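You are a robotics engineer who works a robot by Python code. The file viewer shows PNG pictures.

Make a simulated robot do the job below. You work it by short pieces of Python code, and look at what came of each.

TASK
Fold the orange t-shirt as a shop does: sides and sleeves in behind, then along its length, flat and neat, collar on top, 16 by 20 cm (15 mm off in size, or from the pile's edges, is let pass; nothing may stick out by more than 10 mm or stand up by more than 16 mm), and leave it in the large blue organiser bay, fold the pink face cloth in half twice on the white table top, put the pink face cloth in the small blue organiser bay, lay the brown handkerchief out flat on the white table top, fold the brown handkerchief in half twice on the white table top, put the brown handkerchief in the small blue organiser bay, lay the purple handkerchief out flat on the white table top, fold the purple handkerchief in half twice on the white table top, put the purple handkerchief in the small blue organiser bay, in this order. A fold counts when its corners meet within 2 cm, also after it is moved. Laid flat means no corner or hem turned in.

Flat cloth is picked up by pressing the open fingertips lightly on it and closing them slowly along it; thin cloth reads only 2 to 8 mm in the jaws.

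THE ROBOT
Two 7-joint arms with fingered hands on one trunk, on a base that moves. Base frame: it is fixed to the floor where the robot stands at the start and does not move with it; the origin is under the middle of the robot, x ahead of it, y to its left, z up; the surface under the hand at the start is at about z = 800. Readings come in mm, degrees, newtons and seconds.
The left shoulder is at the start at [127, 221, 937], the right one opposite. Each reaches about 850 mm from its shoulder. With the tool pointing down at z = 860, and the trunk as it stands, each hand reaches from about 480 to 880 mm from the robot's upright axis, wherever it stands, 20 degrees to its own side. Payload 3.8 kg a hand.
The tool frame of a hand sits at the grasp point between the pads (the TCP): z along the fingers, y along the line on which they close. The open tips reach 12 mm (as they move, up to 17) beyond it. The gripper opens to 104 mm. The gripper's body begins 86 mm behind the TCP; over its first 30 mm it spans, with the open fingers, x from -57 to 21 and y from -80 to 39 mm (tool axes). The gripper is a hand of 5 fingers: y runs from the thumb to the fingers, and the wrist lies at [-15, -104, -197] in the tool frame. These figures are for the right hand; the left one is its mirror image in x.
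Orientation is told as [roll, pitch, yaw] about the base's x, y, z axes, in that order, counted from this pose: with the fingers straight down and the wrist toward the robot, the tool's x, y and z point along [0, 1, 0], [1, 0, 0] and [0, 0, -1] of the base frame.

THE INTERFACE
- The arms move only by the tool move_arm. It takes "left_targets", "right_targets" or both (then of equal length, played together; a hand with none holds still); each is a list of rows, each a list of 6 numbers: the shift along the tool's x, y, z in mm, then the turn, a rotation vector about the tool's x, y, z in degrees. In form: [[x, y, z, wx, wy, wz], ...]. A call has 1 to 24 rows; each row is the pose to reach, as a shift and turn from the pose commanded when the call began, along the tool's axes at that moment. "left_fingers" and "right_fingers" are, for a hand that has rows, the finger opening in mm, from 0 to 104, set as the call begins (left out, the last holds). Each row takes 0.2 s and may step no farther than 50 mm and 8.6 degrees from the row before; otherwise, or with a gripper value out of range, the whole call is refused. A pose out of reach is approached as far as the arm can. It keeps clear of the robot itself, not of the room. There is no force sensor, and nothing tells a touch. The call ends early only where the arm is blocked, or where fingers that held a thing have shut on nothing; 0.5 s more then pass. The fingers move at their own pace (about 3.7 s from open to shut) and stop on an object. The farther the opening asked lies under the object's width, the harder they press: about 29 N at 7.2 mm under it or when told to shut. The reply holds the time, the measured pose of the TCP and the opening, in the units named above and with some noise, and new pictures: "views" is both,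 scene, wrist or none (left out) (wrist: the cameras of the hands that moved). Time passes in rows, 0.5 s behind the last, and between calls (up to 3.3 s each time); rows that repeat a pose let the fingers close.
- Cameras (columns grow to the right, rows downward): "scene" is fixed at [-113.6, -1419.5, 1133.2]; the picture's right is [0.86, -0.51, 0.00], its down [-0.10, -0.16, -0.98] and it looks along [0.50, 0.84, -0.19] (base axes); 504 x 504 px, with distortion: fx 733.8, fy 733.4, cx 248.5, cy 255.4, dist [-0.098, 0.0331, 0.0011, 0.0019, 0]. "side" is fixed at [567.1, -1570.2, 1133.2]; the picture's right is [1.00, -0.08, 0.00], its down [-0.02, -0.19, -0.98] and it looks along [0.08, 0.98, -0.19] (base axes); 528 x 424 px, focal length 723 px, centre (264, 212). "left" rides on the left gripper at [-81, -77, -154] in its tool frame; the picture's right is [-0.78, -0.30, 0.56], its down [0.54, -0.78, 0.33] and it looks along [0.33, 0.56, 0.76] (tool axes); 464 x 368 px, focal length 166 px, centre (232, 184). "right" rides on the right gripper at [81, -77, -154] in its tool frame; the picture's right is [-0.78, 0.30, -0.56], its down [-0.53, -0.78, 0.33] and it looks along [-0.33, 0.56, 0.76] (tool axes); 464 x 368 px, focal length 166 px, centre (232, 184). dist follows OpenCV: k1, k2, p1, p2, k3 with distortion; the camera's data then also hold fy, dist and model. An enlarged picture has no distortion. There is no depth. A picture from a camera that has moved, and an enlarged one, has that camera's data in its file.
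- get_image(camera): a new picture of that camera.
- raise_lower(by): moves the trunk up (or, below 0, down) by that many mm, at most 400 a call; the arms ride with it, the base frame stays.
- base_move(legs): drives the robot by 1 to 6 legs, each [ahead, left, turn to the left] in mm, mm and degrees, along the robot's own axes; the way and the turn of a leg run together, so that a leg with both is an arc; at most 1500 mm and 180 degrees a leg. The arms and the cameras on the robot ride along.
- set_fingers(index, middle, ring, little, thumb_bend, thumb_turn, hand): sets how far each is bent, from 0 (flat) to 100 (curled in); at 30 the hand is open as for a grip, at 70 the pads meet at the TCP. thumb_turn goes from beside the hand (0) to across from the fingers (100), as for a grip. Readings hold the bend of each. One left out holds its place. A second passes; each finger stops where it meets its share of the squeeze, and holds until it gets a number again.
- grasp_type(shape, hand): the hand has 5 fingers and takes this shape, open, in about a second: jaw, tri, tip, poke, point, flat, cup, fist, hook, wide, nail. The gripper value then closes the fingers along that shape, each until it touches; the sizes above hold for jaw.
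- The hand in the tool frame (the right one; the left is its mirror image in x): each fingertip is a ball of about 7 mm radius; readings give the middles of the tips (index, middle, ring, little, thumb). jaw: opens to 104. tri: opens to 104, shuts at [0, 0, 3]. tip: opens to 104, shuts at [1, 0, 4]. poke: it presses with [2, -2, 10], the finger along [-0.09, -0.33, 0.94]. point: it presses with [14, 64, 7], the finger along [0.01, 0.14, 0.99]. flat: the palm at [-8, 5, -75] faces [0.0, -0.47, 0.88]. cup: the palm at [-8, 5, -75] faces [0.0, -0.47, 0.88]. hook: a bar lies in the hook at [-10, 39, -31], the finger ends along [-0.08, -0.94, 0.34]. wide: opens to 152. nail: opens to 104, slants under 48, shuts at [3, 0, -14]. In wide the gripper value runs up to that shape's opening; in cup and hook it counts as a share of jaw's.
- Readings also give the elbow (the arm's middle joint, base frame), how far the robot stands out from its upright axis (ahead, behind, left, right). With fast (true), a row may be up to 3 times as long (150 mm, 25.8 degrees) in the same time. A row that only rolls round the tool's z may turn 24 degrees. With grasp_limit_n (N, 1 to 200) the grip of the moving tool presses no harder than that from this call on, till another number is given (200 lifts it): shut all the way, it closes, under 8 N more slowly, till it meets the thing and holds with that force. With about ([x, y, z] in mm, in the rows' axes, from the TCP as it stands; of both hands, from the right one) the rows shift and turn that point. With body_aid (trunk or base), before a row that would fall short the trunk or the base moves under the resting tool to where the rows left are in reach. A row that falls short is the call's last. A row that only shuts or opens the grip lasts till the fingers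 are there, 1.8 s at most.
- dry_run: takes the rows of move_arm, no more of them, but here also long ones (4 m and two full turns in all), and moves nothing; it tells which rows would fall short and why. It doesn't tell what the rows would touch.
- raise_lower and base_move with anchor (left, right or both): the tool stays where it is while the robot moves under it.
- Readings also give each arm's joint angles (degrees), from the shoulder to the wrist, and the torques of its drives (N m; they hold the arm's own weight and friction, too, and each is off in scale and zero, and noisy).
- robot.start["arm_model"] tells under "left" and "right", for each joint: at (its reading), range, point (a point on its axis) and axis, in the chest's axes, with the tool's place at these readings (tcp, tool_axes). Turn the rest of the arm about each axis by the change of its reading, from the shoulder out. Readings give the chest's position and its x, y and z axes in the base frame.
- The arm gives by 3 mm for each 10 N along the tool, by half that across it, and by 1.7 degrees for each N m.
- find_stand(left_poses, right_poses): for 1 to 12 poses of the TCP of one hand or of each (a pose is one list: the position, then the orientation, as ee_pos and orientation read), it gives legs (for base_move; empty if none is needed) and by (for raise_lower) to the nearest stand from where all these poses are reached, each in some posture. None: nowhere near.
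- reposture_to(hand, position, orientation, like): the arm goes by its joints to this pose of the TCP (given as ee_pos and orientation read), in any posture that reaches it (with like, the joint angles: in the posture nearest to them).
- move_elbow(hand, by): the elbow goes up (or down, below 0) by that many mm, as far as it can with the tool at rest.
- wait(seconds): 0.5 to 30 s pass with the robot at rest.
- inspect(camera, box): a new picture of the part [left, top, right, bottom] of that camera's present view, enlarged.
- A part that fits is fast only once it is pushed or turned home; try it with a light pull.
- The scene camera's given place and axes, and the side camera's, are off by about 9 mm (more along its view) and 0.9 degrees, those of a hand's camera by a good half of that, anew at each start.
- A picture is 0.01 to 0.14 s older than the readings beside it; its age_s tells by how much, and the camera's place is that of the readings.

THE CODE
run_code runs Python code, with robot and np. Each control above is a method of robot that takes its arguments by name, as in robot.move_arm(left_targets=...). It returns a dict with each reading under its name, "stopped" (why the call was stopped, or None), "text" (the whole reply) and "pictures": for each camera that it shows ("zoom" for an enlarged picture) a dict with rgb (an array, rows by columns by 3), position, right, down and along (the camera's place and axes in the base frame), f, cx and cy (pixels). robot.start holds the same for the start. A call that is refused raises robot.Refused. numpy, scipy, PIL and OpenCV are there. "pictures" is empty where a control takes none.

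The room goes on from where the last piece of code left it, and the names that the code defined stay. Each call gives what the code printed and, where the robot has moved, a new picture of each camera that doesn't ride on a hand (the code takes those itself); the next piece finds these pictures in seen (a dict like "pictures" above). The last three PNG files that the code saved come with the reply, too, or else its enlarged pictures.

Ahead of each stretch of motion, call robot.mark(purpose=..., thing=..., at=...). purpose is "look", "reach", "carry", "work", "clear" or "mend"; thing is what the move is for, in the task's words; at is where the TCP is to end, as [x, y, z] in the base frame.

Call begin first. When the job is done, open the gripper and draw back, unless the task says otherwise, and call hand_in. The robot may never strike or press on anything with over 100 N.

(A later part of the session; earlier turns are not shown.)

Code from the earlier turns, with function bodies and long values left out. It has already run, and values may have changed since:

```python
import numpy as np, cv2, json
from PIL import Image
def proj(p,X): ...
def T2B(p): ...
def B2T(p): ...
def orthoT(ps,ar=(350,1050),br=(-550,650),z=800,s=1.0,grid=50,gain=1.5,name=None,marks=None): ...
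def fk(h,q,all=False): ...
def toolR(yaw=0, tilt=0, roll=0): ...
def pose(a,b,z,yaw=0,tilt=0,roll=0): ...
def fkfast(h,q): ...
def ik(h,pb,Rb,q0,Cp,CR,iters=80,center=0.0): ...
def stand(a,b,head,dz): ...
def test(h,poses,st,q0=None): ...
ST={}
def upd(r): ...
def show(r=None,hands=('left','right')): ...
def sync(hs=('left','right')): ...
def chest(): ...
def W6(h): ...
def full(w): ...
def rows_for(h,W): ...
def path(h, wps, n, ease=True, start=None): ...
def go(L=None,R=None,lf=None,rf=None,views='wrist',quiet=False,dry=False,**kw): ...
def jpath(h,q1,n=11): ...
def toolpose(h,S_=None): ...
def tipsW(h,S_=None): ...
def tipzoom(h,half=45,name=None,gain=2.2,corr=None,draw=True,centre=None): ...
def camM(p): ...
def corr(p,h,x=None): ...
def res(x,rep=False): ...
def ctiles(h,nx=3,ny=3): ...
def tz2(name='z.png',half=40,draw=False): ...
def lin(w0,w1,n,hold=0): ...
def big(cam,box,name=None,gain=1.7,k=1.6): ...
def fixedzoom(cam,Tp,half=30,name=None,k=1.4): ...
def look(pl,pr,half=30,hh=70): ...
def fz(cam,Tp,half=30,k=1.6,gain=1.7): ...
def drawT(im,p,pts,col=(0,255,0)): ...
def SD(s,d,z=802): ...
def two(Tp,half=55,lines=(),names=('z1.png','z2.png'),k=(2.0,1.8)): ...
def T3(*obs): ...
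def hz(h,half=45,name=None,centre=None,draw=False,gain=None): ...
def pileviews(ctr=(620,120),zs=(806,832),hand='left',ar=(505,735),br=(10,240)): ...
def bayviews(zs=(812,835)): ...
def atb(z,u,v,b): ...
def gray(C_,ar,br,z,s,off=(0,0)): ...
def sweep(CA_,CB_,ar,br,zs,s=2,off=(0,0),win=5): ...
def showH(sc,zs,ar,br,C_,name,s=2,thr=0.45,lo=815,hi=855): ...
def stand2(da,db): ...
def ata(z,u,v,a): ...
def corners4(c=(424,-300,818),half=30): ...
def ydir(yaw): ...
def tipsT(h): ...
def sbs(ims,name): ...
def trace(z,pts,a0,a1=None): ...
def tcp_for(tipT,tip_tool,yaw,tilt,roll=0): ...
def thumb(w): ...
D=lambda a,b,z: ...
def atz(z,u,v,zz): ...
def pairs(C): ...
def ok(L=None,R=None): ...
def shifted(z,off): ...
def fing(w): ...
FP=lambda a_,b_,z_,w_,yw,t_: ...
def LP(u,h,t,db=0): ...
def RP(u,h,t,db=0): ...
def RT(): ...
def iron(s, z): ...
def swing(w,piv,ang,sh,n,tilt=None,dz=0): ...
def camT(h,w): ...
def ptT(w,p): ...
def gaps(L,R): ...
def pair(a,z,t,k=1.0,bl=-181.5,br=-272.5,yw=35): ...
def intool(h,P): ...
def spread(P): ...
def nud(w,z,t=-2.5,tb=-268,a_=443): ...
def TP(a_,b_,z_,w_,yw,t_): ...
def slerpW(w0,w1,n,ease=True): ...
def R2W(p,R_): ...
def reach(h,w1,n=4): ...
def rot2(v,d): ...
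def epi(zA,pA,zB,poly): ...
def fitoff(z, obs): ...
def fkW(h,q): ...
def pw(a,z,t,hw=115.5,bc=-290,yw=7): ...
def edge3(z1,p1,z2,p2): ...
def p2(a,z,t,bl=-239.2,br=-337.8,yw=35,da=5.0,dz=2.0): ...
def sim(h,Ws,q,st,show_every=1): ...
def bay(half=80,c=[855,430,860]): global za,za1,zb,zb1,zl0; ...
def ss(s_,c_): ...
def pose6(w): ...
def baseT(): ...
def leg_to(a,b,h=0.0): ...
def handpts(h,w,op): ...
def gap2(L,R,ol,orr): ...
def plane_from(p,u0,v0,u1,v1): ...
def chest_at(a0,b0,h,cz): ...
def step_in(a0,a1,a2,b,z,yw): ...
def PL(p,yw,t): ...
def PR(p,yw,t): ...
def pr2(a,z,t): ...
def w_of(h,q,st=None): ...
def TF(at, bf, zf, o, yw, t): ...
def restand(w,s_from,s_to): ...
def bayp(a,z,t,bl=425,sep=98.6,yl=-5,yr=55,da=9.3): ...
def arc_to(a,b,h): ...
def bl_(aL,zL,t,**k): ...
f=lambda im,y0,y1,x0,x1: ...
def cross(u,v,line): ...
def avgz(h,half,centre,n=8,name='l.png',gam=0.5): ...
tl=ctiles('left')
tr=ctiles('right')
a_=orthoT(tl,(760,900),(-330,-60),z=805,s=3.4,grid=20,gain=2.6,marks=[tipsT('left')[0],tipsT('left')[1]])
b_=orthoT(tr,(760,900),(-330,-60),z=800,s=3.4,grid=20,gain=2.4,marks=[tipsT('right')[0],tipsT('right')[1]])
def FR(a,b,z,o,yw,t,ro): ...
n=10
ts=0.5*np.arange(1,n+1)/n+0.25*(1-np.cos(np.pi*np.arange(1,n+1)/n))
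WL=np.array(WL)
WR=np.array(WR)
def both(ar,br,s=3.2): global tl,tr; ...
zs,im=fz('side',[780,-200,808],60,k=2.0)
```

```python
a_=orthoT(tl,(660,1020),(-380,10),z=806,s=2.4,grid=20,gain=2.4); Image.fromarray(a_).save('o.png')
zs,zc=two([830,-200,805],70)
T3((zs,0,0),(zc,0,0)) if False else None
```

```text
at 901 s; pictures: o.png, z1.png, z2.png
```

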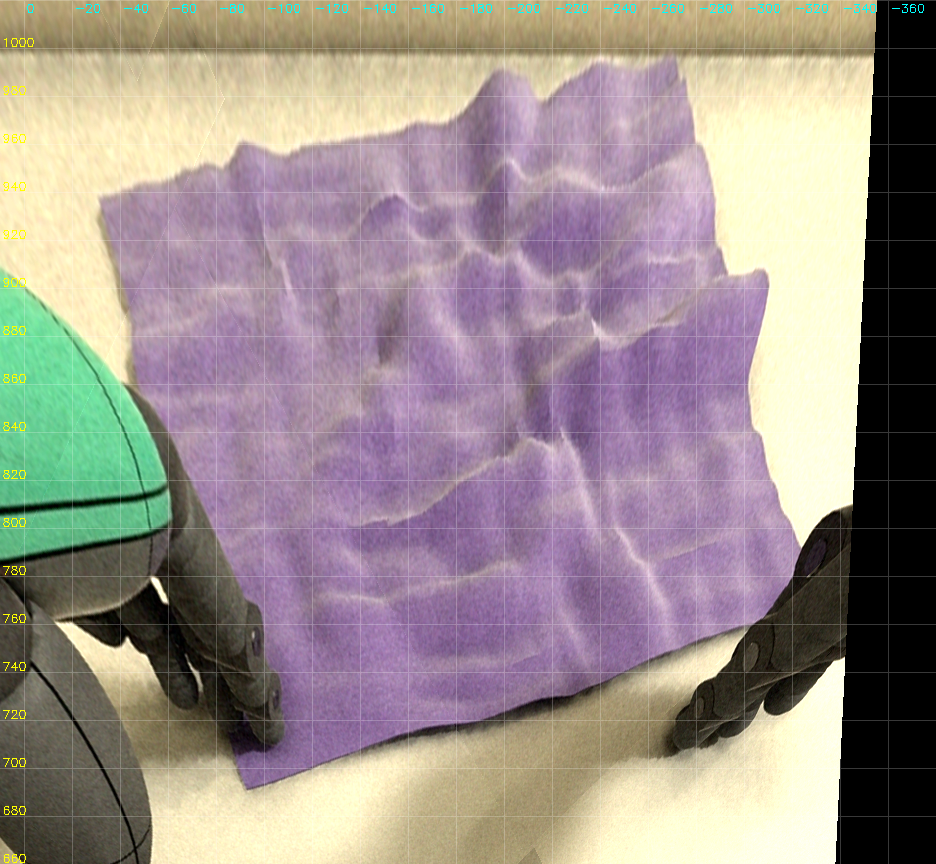

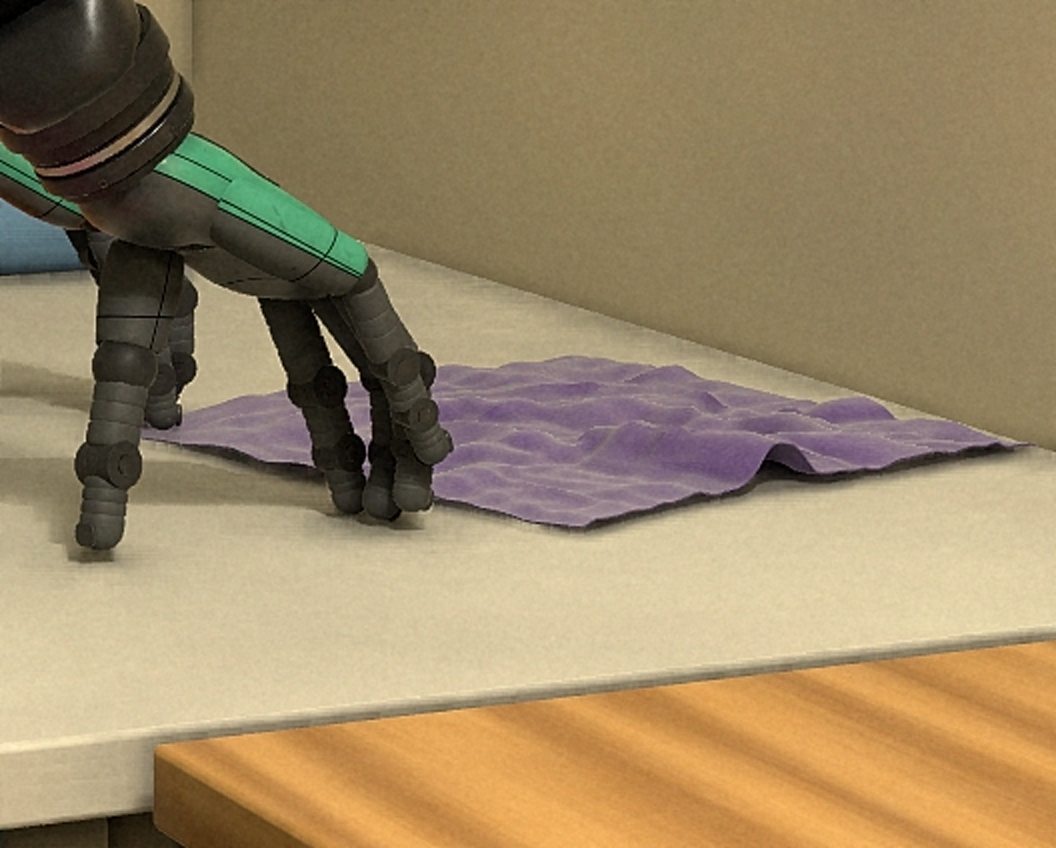

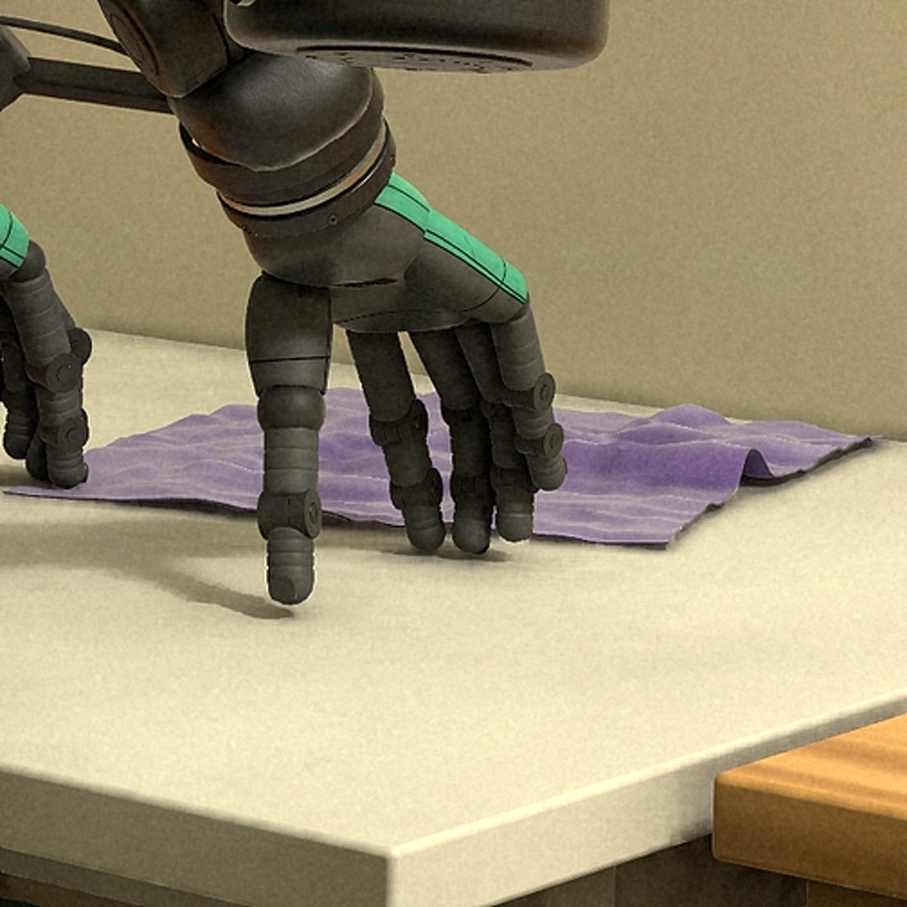

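```python
c=T3((zs,583,527),(zc,668,545)); m=T3((zs,382,500),(zc,470,535)); print(tipsT('right')[1].round(1), (tipsT('right')[1]-m).round(1))
ml=T3((zs,163,412),(zc,66,471)); print(tipsT('left')[0].round(1),(tipsT('left')[0]-ml).round(1)); T3((zs,1035,445),(zc,884,438))
```

```text
[ 775.3 -339.5  798.9] [array([-0.2,  0. ]), array([ 0.3, -0.2])]
[ 717.1 -295.9  805.5] [array([-0.2,  0.1]), array([ 0.3, -0.2])]
[ 709.4 -296.7  805.3] [-7.8 -0.8 -0.2]
[ 716.4 -102.4  804.1] [array([-0.2,  0.1]), array([ 0.3, -0.3])]
[ 713.9 -104.1  812.8] [-2.4 -1.7  8.7]
[1014.7 -272.9  797.1] [array([-0.2, -0.5]), array([0.4, 0.3])]
at 901 s; pictures: none, as the robot has not moved
```

```python
W1=path('right',[FR(725,-293,820,100,13,-1.5,-5),FR(768,-313,826,100,14,-1.5,-5),FR(785,-318,815,100,15,-1.5,-5),FR(785.5,-318.3,799.3,100,15,-1.5,-5)],10)
n=13; ts=0.5*np.arange(1,n+1)/n+0.25*(1-np.cos(np.pi*np.arange(1,n+1)/n))
WL=[W6('left')]*11; WR=list(W1)+[W1[-1]]
pl_=np.array([715,-98.]); pr_=np.array([785.5,-318.3]); offs=np.array([5.4,-0.9]); sep=np.linalg.norm(pl_-offs-pr_); ang0=np.arctan2(*(pr_+offs-pl_)[[0,1]]*[1,-1]); print(sep,np.degrees(ang0))
for t in ts:
    ang=ang0*(1-min(1,t/0.6)); ar=785.5+(552-785.5)*t; br=-318.3+0.5*t
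    al=ar+offs[0]-sep*np.sin(ang); bl=br+offs[1]+sep*np.cos(ang)
    WL.append(FR(al,bl,809.6,100,-13+3*t,-1.5,5)); WR.append(FR(ar,br,799.3+2.2*t,100,15-5*t,-1.5,-5))
WL=np.array(WL); WR=np.array(WR); print([ptT(w,fing(100))[:2].round().tolist() for w in WL[10:]]); print(ok(WL,WR),gap2(WL,WR,100,100))
```

```text
233.85946634677845 18.938549872621948
[[715.0, -98.0], [710.0, -96.0], [703.0, -94.0], [696.0, -91.0], [687.0, -89.0], [677.0, -87.0], [667.0, -86.0], [656.0, -85.0], [640.0, -85.0], [619.0, -85.0], [599.0, -85.0], [582.0, -85.0], [568.0, -85.0], [557.0, -84.0]]
(True, 'every row is in reach\nleft fingertips at the last pose, as now bent (base frame): [[555.0, 95.0, 811.0], [554.0, 112.0, 811.0], [550.0, 129.0, 817.0], [548.0, 1') [64, 68, 74, 83, 94, 105, 115, 121, 121, 122, 122, 120, 117, 114, 110, 107, 104, 102, 100, 98, 97, 95, 94, 93]
at 901 s; pictures: scene, side
```

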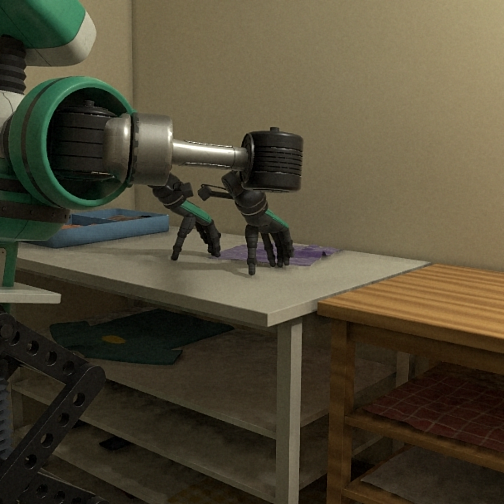

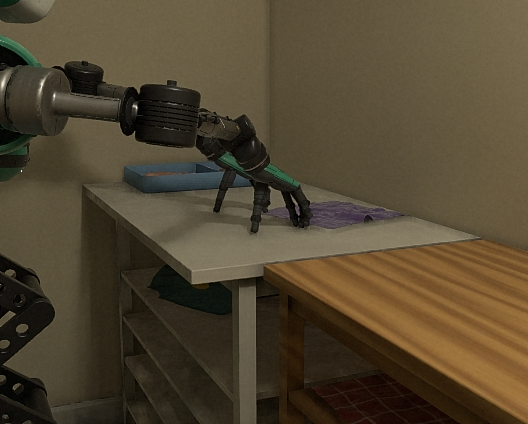

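```python
robot.mark(purpose='work',thing='purple handkerchief',at=T2B(WR[-1][:3]).tolist())
r=go(L=WL,R=WR)
both((500,660),(-350,-50),3.0)
zs,zc=two([660,-200,805],80)
```

```text
t 906.4 base [88.7, -182.6, 19.5] chest [113.7, -176.6, 1104.5] 11.5
left T [501.3 -75.4 816.7] rpyT [  4.9   1.2 -10. ] w 94.6 q [109, 52, -112, 126, 46, -66, 75] elb [ 286.  234. 1111.]
right T [ 494.5 -328.2  809.2] rpyT [-5.   1.  10.2] w 94.7 q [92, 56, -96, 128, 40, -72, 70] elb [ 278. -648. 1061.]
    left meas-cmd [ 0.6 -0.6  1.6] tips [[-6.2, 56.3, 3.3], [10.9, 57.1, 4.8], [28.0, 57.3, 0.2], [1.2, -57.5, 2.4]] tq [6.99, 0.18, 7.61, 0.23, -0.43, -0.06, 0.0]
    right meas-cmd [-0.8 -0.4  2.2] tips [[5.6, 57.4, 2.9], [-10.7, 57.1, 3.9], [-28.0, 56.3, -0.2], [0.9, -57.8, 2.2]] tq [8.63, 1.95, 7.69, 1.72, 0.14, 0.0, -0.04]
at 906 s; pictures: scene, side, o.png, z1.png, z2.png
```

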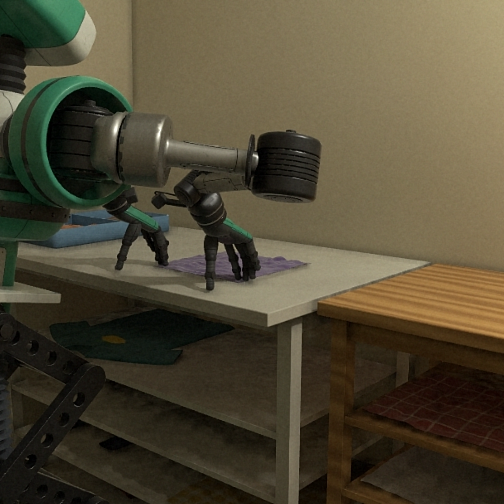

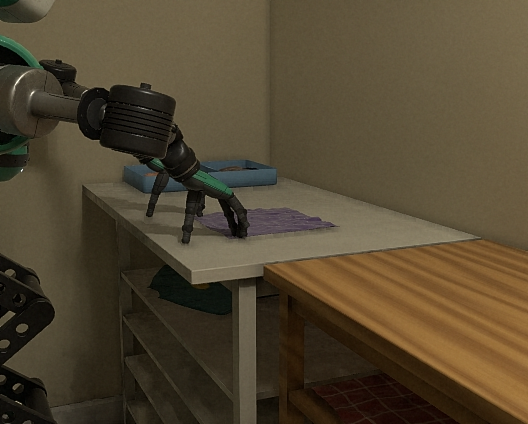

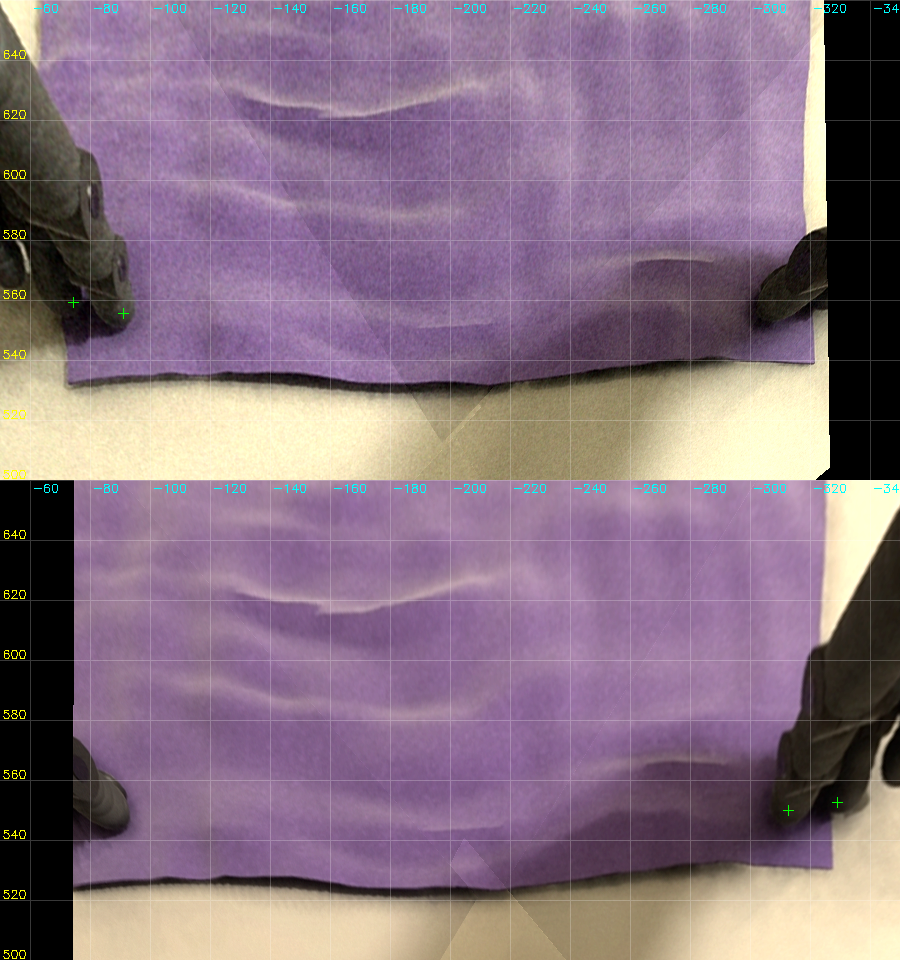

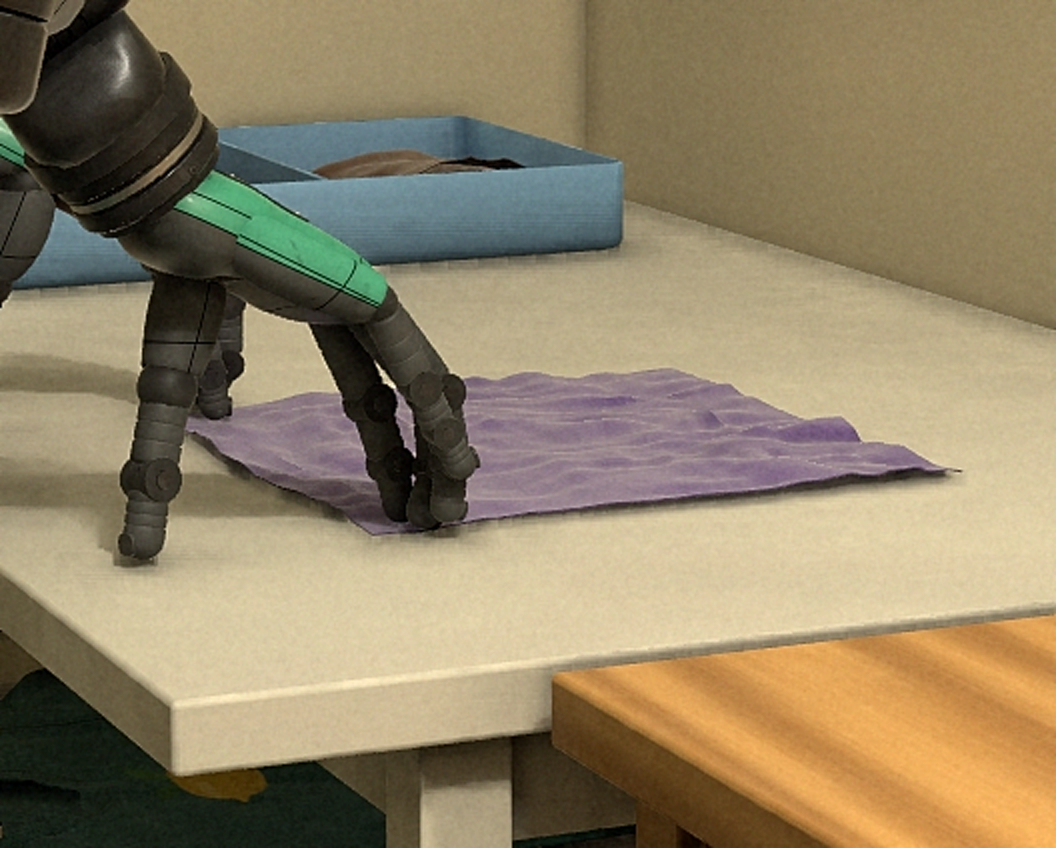

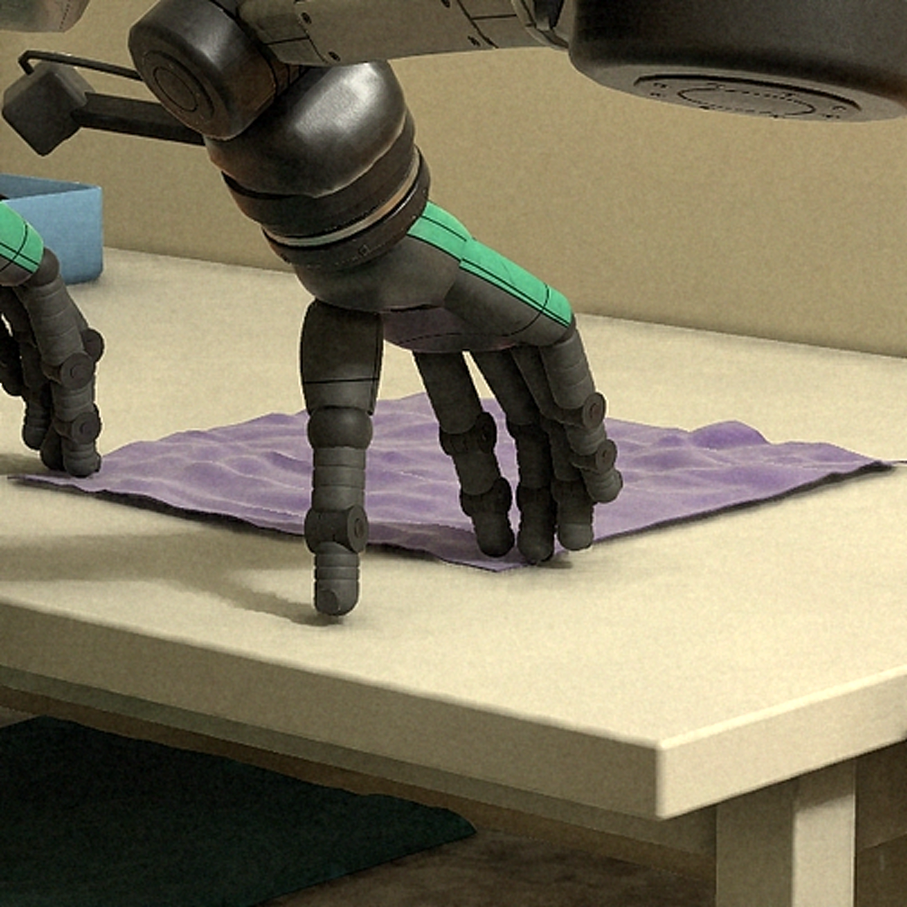

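```python
robot.mark(purpose='work',thing='purple handkerchief',at=T2B([393,-75,816]).tolist())
r=robot.base_move(legs=[leg_to(-82,-201.6,0.5)]); show(r); sync(); print(baseT())
l0=W6('left'); r0=W6('right'); fl=ptT(l0,fing(100)); fr=ptT(r0,fing(100)); print(l0.round(1),r0.round(1),fl.round(1),fr.round(1))
both((380,540),(-350,-50),3.0)
```

```text
t 908.0 base [-13.7, -222.4, 19.2] chest [11.0, -211.4, 1104.5] 11.5
left T [392.6 -75.8 816.7] rpyT [  4.9   1.3 -10.1] w 95.0 q [109, 52, -112, 126, 46, -66, 75] elb [ 178.  234. 1111.]
right T [ 386.1 -328.2  809.2] rpyT [-5.   1.1 10.2] w 94.4 q [92, 56, -96, 128, 41, -72, 70] elb [ 170. -648. 1061.]
(np.float64(-85.3599620369823), np.float64(-205.82304749722502), np.float64(0.1999999999999993))
[392.6 -75.8 816.7 -10.1  -1.3   4.9] [ 386.1 -328.2  809.2   10.2   -1.1   -5. ] [449.4 -85.5 811.4] [ 442.9 -318.3  804.1]
at 908 s; pictures: scene, side, o.png
```

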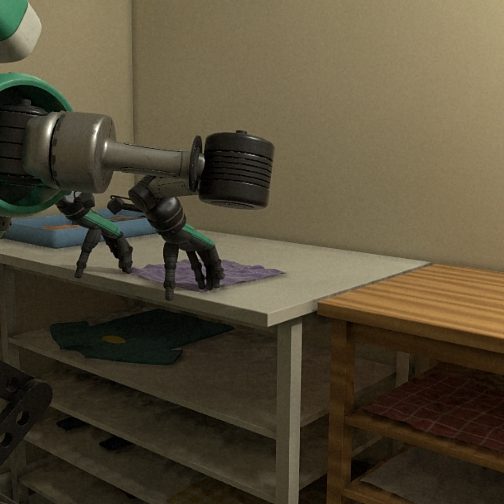

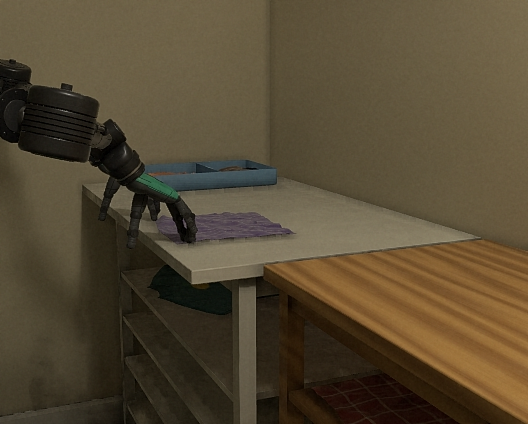

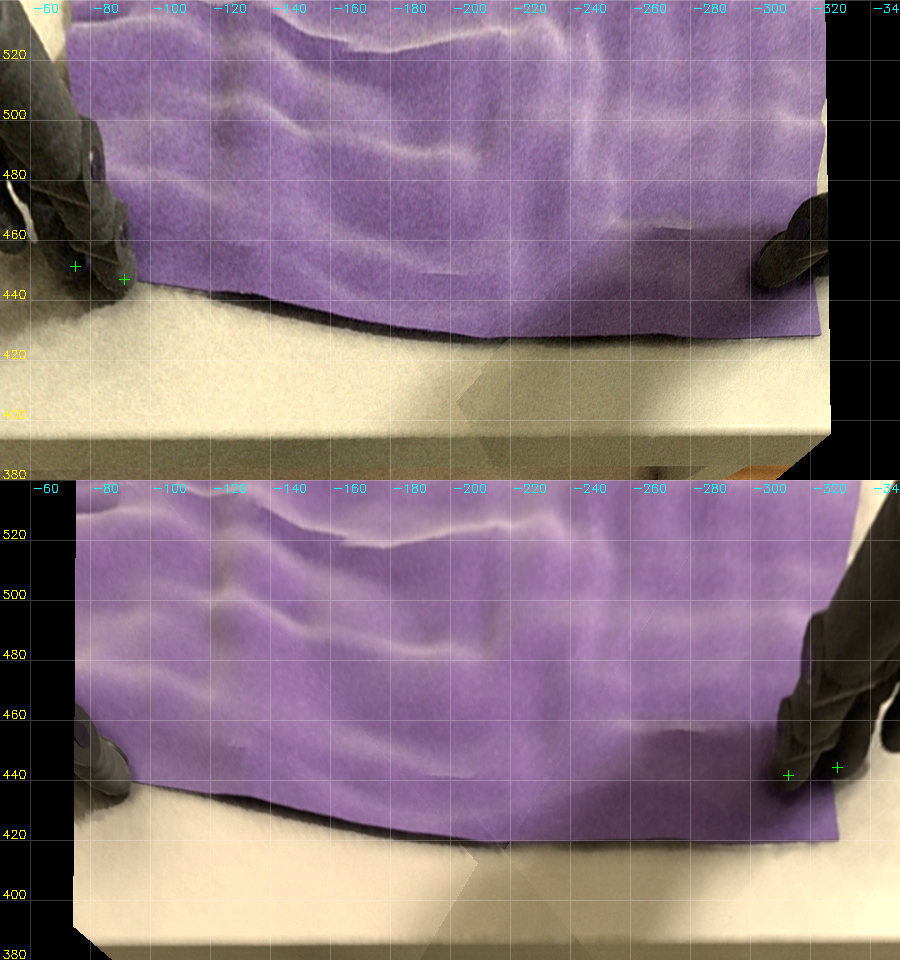

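```python
print(W6('left'),W6('right'))
both((380,720),(-370,-30),2.2)
```

```text
[392.62773436 -75.7542884  816.7        -10.1         -1.3
   4.9       ] [ 386.09033451 -328.17834114  809.2          10.2          -1.1
   -5.        ]
at 908 s; pictures: o.png
```

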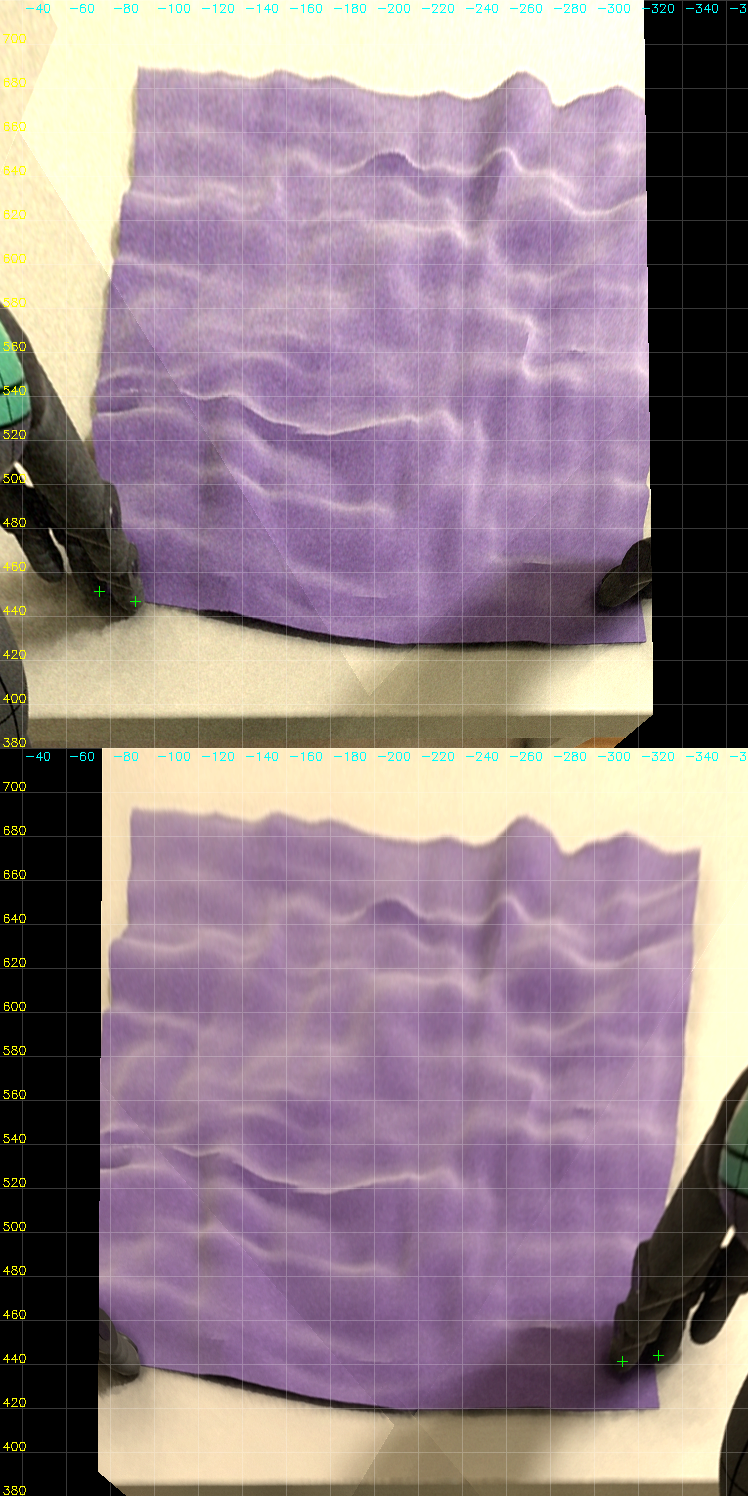

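```python
L0=W6('left'); R0_=W6('right')
L1=L0+np.array([6,-3,30,0,3,-2]); R1=R0_+np.array([-2,1,30,0,3,2])
L=path('left',[L0+np.array([0,0,12,0,0,0]),L1],4); R=path('right',[R0_+np.array([0,0,12,0,0,0]),R1],4)
print(gap2(L,R,100,100),ok(L,R))
robot.mark(purpose='clear',thing='purple handkerchief',at=T2B(L1[:3]).tolist())
go(L,R)
both((380,720),(-370,-30),2.2)
two([550,-200,800],half=45)
```

```text
[94, 95, 99, 103] (True, 'every row is in reach\nleft fingertips at the last pose, as now bent (base frame): [[460.0, 59.0, 845.0], [459.0, 76.0, 845.0], [456.0, 92.0, 849.0], [451.0, 106')
t 909.2 base [-13.7, -222.4, 19.2] chest [11.3, -211.3, 1104.4] 11.5
left T [398.5 -78.4 846.6] rpyT [  3.   -1.9 -10.1] w 94.7 q [110, 55, -110, 129, 47, -65, 75] elb [ 168.  242. 1116.]
right T [ 383.9 -327.   838.9] rpyT [-2.8 -1.7 10.2] w 94.7 q [93, 59, -93, 132, 42, -72, 71] elb [ 159. -657. 1068.]
    left meas-cmd [-0.1  0.3 -0.1] tips [[-6.2, 56.3, 3.3], [10.5, 56.9, 4.3], [27.5, 57.3, -0.3], [1.2, -57.5, 2.4]] tq [8.07, -0.2, 8.97, -0.1, -1.04, 0.12, 0.04]
    right meas-cmd [-0.2  0.2 -0.3] tips [[5.6, 57.4, 2.9], [-10.7, 57.1, 3.9], [-28.0, 56.3, -0.2], [0.9, -57.8, 2.2]] tq [9.86, 2.55, 9.58, 0.96, -0.75, 0.39, 0.04]
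at 909 s; pictures: scene, side, o.png, z1.png, z2.png
```

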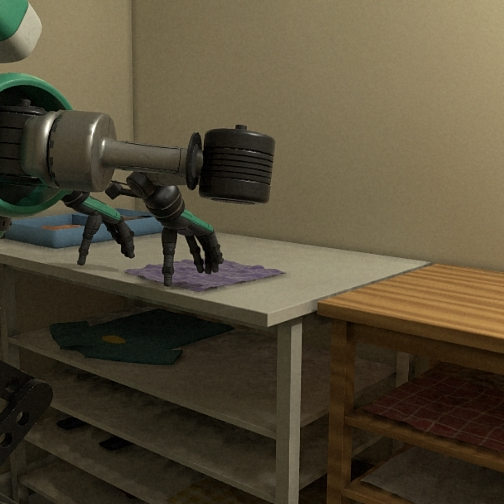

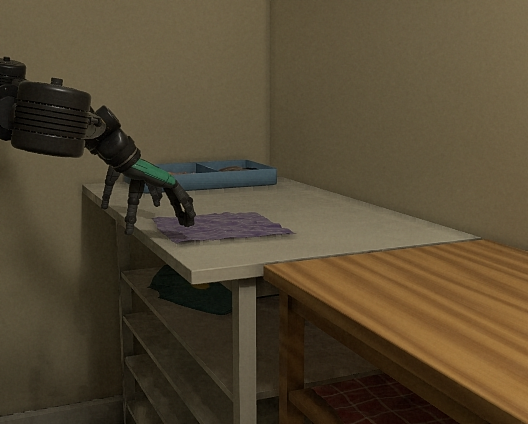

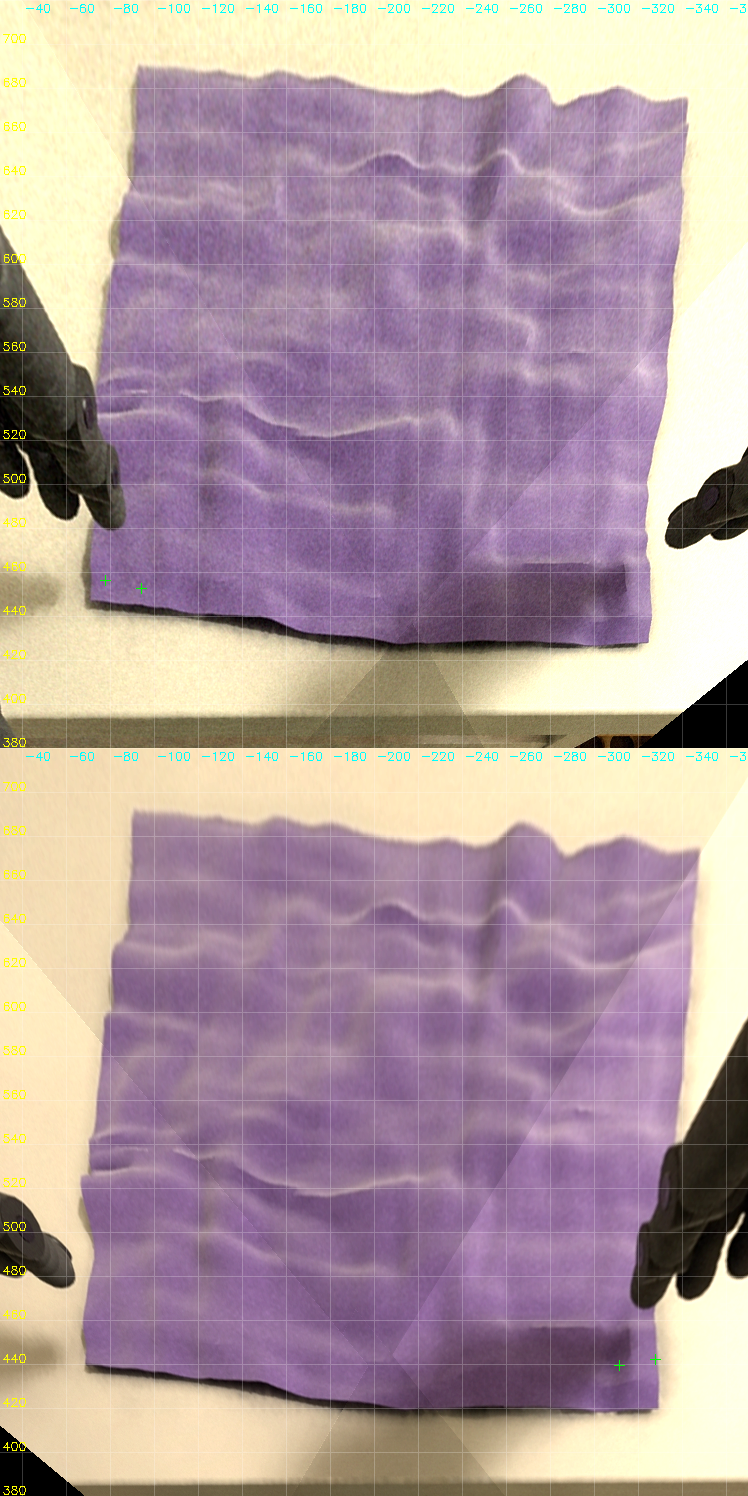

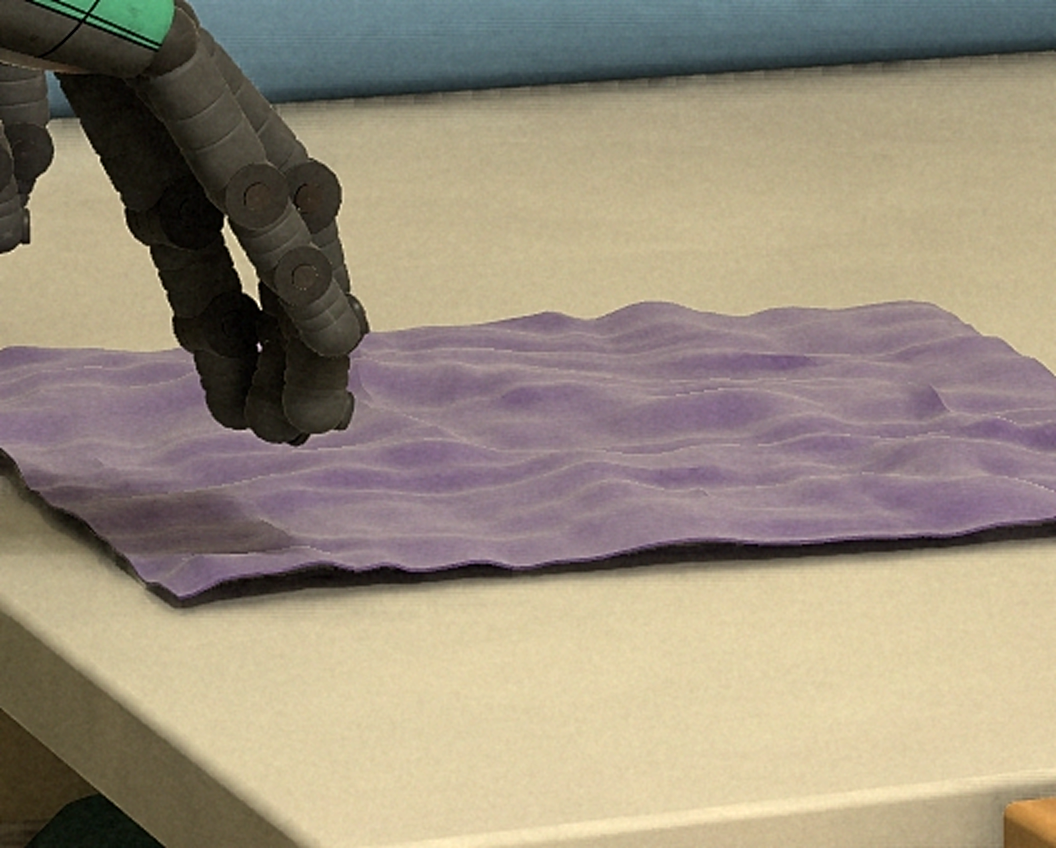

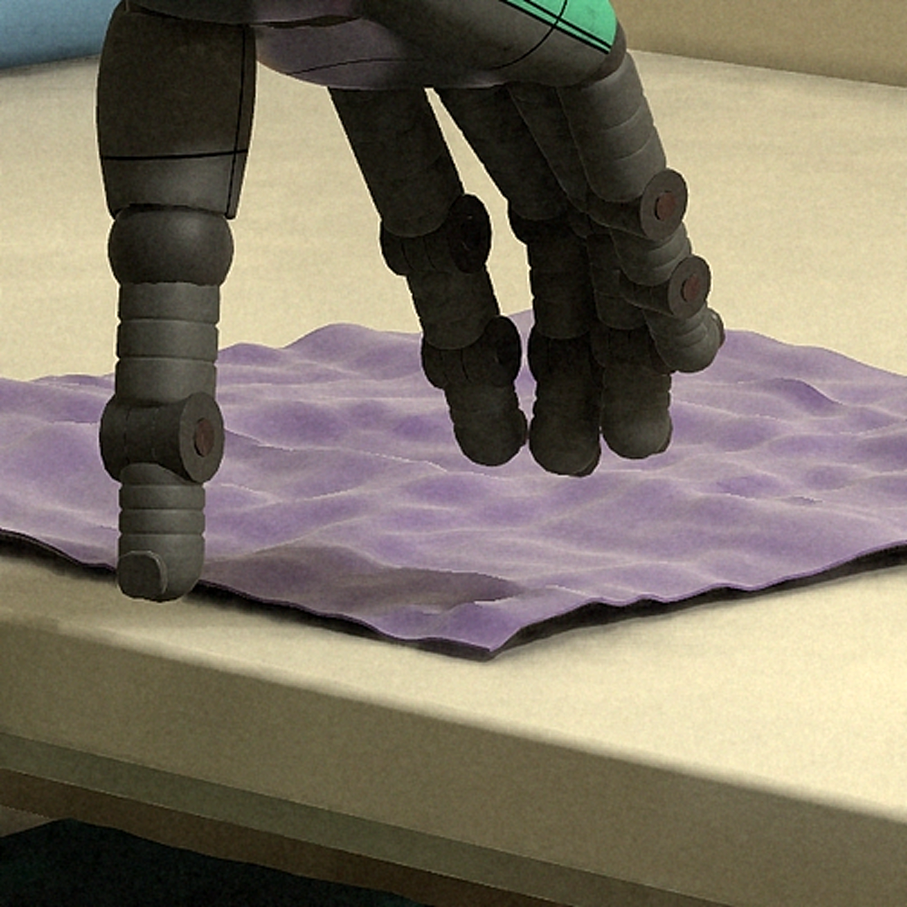

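```python
r=robot.wait(seconds=1.5); show(r)
zs,im=fz('side',[555,-338,800],half=56,k=3.0,gain=2.0); print(im.shape)
c=proj(zs,T2B([555,-338,800])); y0=int(c[1]-170); Image.fromarray(im[y0:y0+260]).save('z1.png'); print(y0)
zc,im2=fz('scene',[555,-338,800],half=62,k=3.0,gain=2.0); c=proj(zc,T2B([555,-338,800])); y1=int(c[1]-220); Image.fromarray(im2[y1:y1+360]).save('z2.png'); print(y1,im2.shape)
```

```text
t 910.7 base [-13.7, -222.4, 19.2] chest [11.4, -211.2, 1104.4] 11.5
left T [398.6 -78.2 846.3] rpyT [  3.   -1.8 -10.1] w 94.7 q [110, 55, -110, 129, 47, -65, 75] elb [ 168.  242. 1116.]
right T [ 384.3 -327.   839.1] rpyT [-2.8 -1.7 10.2] w 94.7 q [93, 59, -93, 132, 42, -72, 71] elb [ 159. -657. 1068.]
(1272, 1584, 3)
466
538 (1512, 1512, 3)
at 911 s; pictures: scene, side, z1.png, z2.png
```

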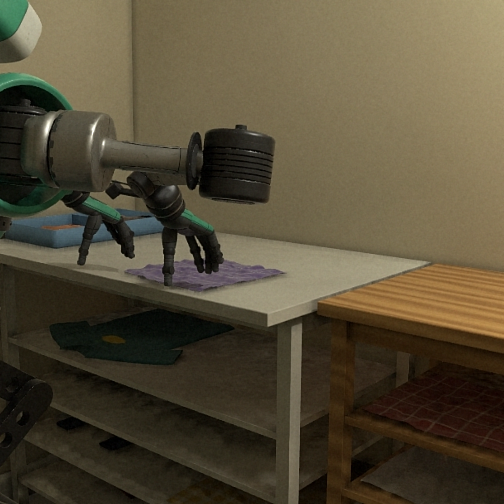

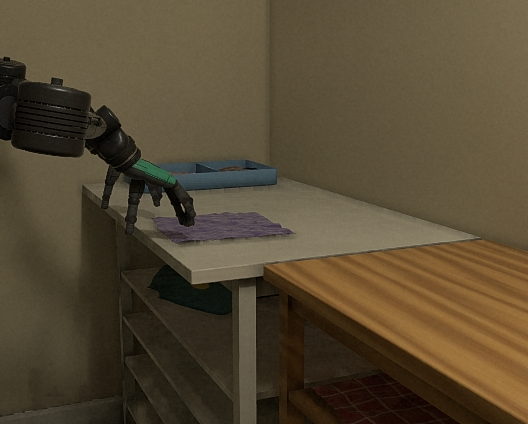

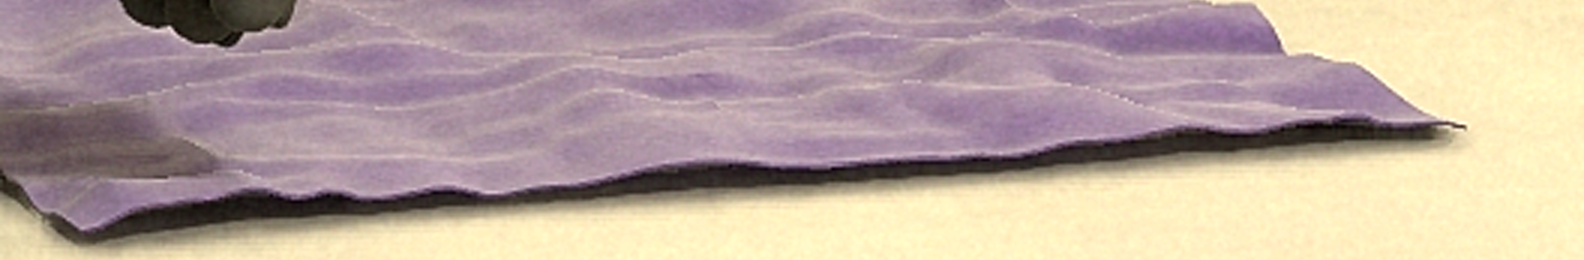

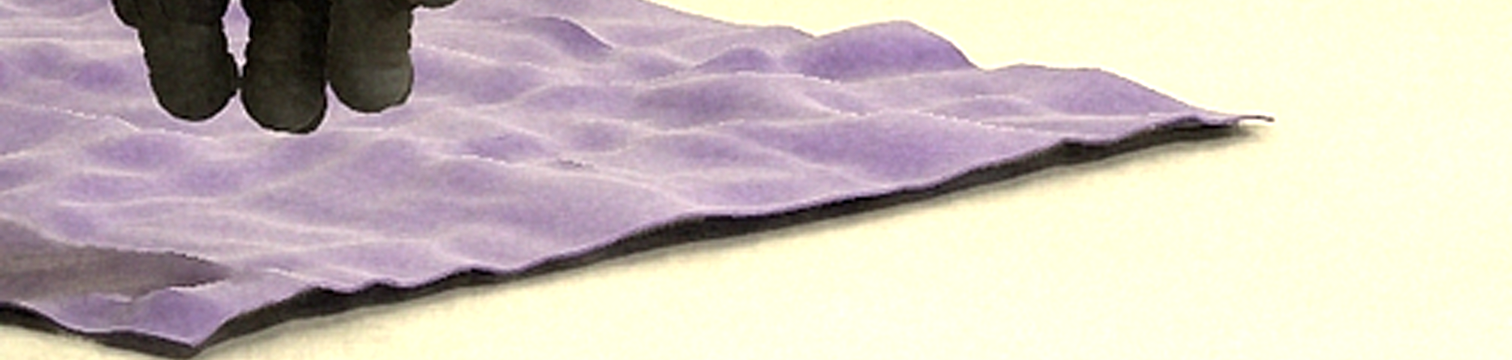

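```python
def fpath(f0,wps,n,o,ease=True):
    # path in finger space: [a,b,z,yaw,tilt,roll]
    W=path('left',wps,n,ease=ease,start=f0)
    out=[]
    for i,w in enumerate(W):
        oo=o[i] if hasattr(o,'__len__') else o
        R_=toolR(*w[3:]); out.append(np.r_[B2T(T2B(w[:3])-R_@np.array(fing(oo))),w[3:]])
    return out
def fnow(h,o):
    w=W6(h); return np.r_[B2T(T2B(w[:3])+toolR(*w[3:])@np.array(fing(o))),w[3:]]
fl=fnow('left',100); fr=fnow('right',100); print(fl,fr)
L=fpath(fl,[[468,-90,826,-8,33,2],[469.6,-90.8,809.8,-8,38,2]],10,100); R=fpath(fr,[[444.5,-314,821,8,33,-2],[445.2,-313.8,805.2,8,38,-2]],10,100)
print(np.round(L,1)); print(gap2(L,R,100,100),ok(L,R))
L2=fpath([469.6,-90.8,809.8,-8,38,2],[[400,-89,809.8,-8,42,2]],9,100); R2=fpath([445.2,-313.8,805.2,8,38,-2],[[391.5,-313.8,805.2,8,42,-2]],9,100)
print(gap2(L2,R2,100,100),ok(L+L2,R+R2))
q=sim('left',L+L2,np.array(ST['left_joint angles'],float),stand2(0,0),3); q=sim('right',R+R2,np.array(ST['right_joint angles'],float),stand2(0,0),3)
print([np.round(ptT(w,thumb(100))) for w in L])
```

```text
[455.56073104 -88.69004247 844.41862316 -10.1          1.7
   2.9       ] [ 441.01461735 -317.14875156  837.12073178   10.2           1.9
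   -3.        ]
[[399.9 -79.  843.3  -9.8   4.9   2.8]
 [401.8 -79.5 838.5  -9.4   9.1   2.6]
 [404.4 -80.1 832.2  -9.   13.9   2.4]
 [407.4 -80.8 824.8  -8.6  18.9   2.3]
 [410.7 -81.6 816.6  -8.3  23.7   2.1]
 [414.  -82.3 808.4  -8.1  28.1   2. ]
 [416.9 -82.9 800.6  -8.   31.8   2. ]
 [419.3 -83.4 792.8  -8.   34.7   2. ]
 [421.  -83.9 784.1  -8.   36.7   2. ]
 [422.1 -84.3 777.4  -8.   38.    2. ]]
[105, 107, 108, 109, 109, 109, 110, 110, 110, 110] (True, 'every row is in reach\nleft fingertips at the last pose, as now bent (base frame): [[474.0, 61.0, 810.0], [471.0, 78.0, 809.0], [466.0, 94.0, 813.0], [450.0, 106')
[110, 110, 110, 110, 110, 110, 110, 110, 110] (True, 'every row is in reach\nleft fingertips at the last pose, as now bent (base frame): [[408.0, 40.0, 809.0], [405.0, 57.0, 809.0], [399.0, 73.0, 813.0], [383.0, 85.')
[400. -79. 843. -10.   5.   3.] err 0 0 [ 109.   56. -110.  130.   41.  -65.   78.] elb [ 165.  244. 1111.] wr [ 282.  -53. 1031.]
[407. -81. 825.  -9.  19.   2.] err 0 0 [ 101.   57. -114.  134.   13.  -66.   93.] elb [ 159.  250. 1084.] wr [248. -49. 978.]
[417. -83. 801.  -8.  32.   2.] err 0 0 [  92.   55. -118.  131.  -14.  -70.  105.] elb [ 161.  244. 1052.] wr [227. -48. 913.]
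[422. -84. 777.  -8.  38.   2.] err 0 0 [  86.   52. -120.  125.  -27.  -72.  112.] elb [ 166.  234. 1030.] wr [221. -48. 869.]
[402. -84. 776.  -8.  39.   2.] err 0 0 [  85.   53. -121.  128.  -30.  -76.  112.] elb [ 161.  237. 1026.] wr [200. -47. 864.]
[374. -83. 775.  -8.  41.   2.] err 0 0 [  82.   54. -124.  131.  -36.  -80.  113.] elb [ 154.  240. 1018.] wr [169. -46. 856.]
[355. -83. 774.  -8.  42.   2.] err 0 0 [  80.   54. -125.  133.  -40.  -83.  113.] elb [ 149.  242. 1012.] wr [148. -46. 851.]
[ 384. -326.  836.   10.    5.   -3.] err 0 0 [ 91.  60. -94. 133.  36. -71.  74.] elb [ 154. -660. 1064.] wr [ 265. -353. 1023.]
[ 388. -323.  818.    9.   19.   -2.] err 0 0 [ 84.  61. -99. 137.   8. -70.  87.] elb [ 141. -665. 1041.] wr [ 227. -355.  970.]
[ 394. -321.  795.    8.   32.   -2.] err 0 0 [  75.   60. -104.  134.  -19.  -71.   98.] elb [ 136. -660. 1013.] wr [ 203. -356.  907.]
[ 398. -320.  773.    8.   38.   -2.] err 0 0 [  71.   57. -107.  129.  -32.  -72.  105.] elb [ 136. -653.  995.] wr [ 197. -357.  864.]
[ 383. -320.  772.    8.   39.   -2.] err 0 0 [  69.   58. -108.  130.  -36.  -74.  106.] elb [ 131. -655.  992.] wr [ 180. -357.  859.]
[ 361. -320.  770.    8.   41.   -2.] err 0 0 [  67.   58. -110.  132.  -41.  -78.  107.] elb [ 125. -656.  986.] wr [ 156. -357.  852.]
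[ 346. -320.  770.    8.   42.   -2.] err 0 0 [  65.   58. -112.  133.  -45.  -80.  107.] elb [ 120. -657.  982.] wr [ 140. -357.  847.]
[array([344., -69., 835.]), array([346., -70., 826.]), array([350., -71., 815.]), array([355., -72., 803.]), array([360., -74., 790.]), array([365., -75., 778.]), array([370., -76., 767.]), array([374., -77., 757.]), array([377., -77., 747.]), array([379., -78., 739.])]
at 911 s; pictures: scene, side
```

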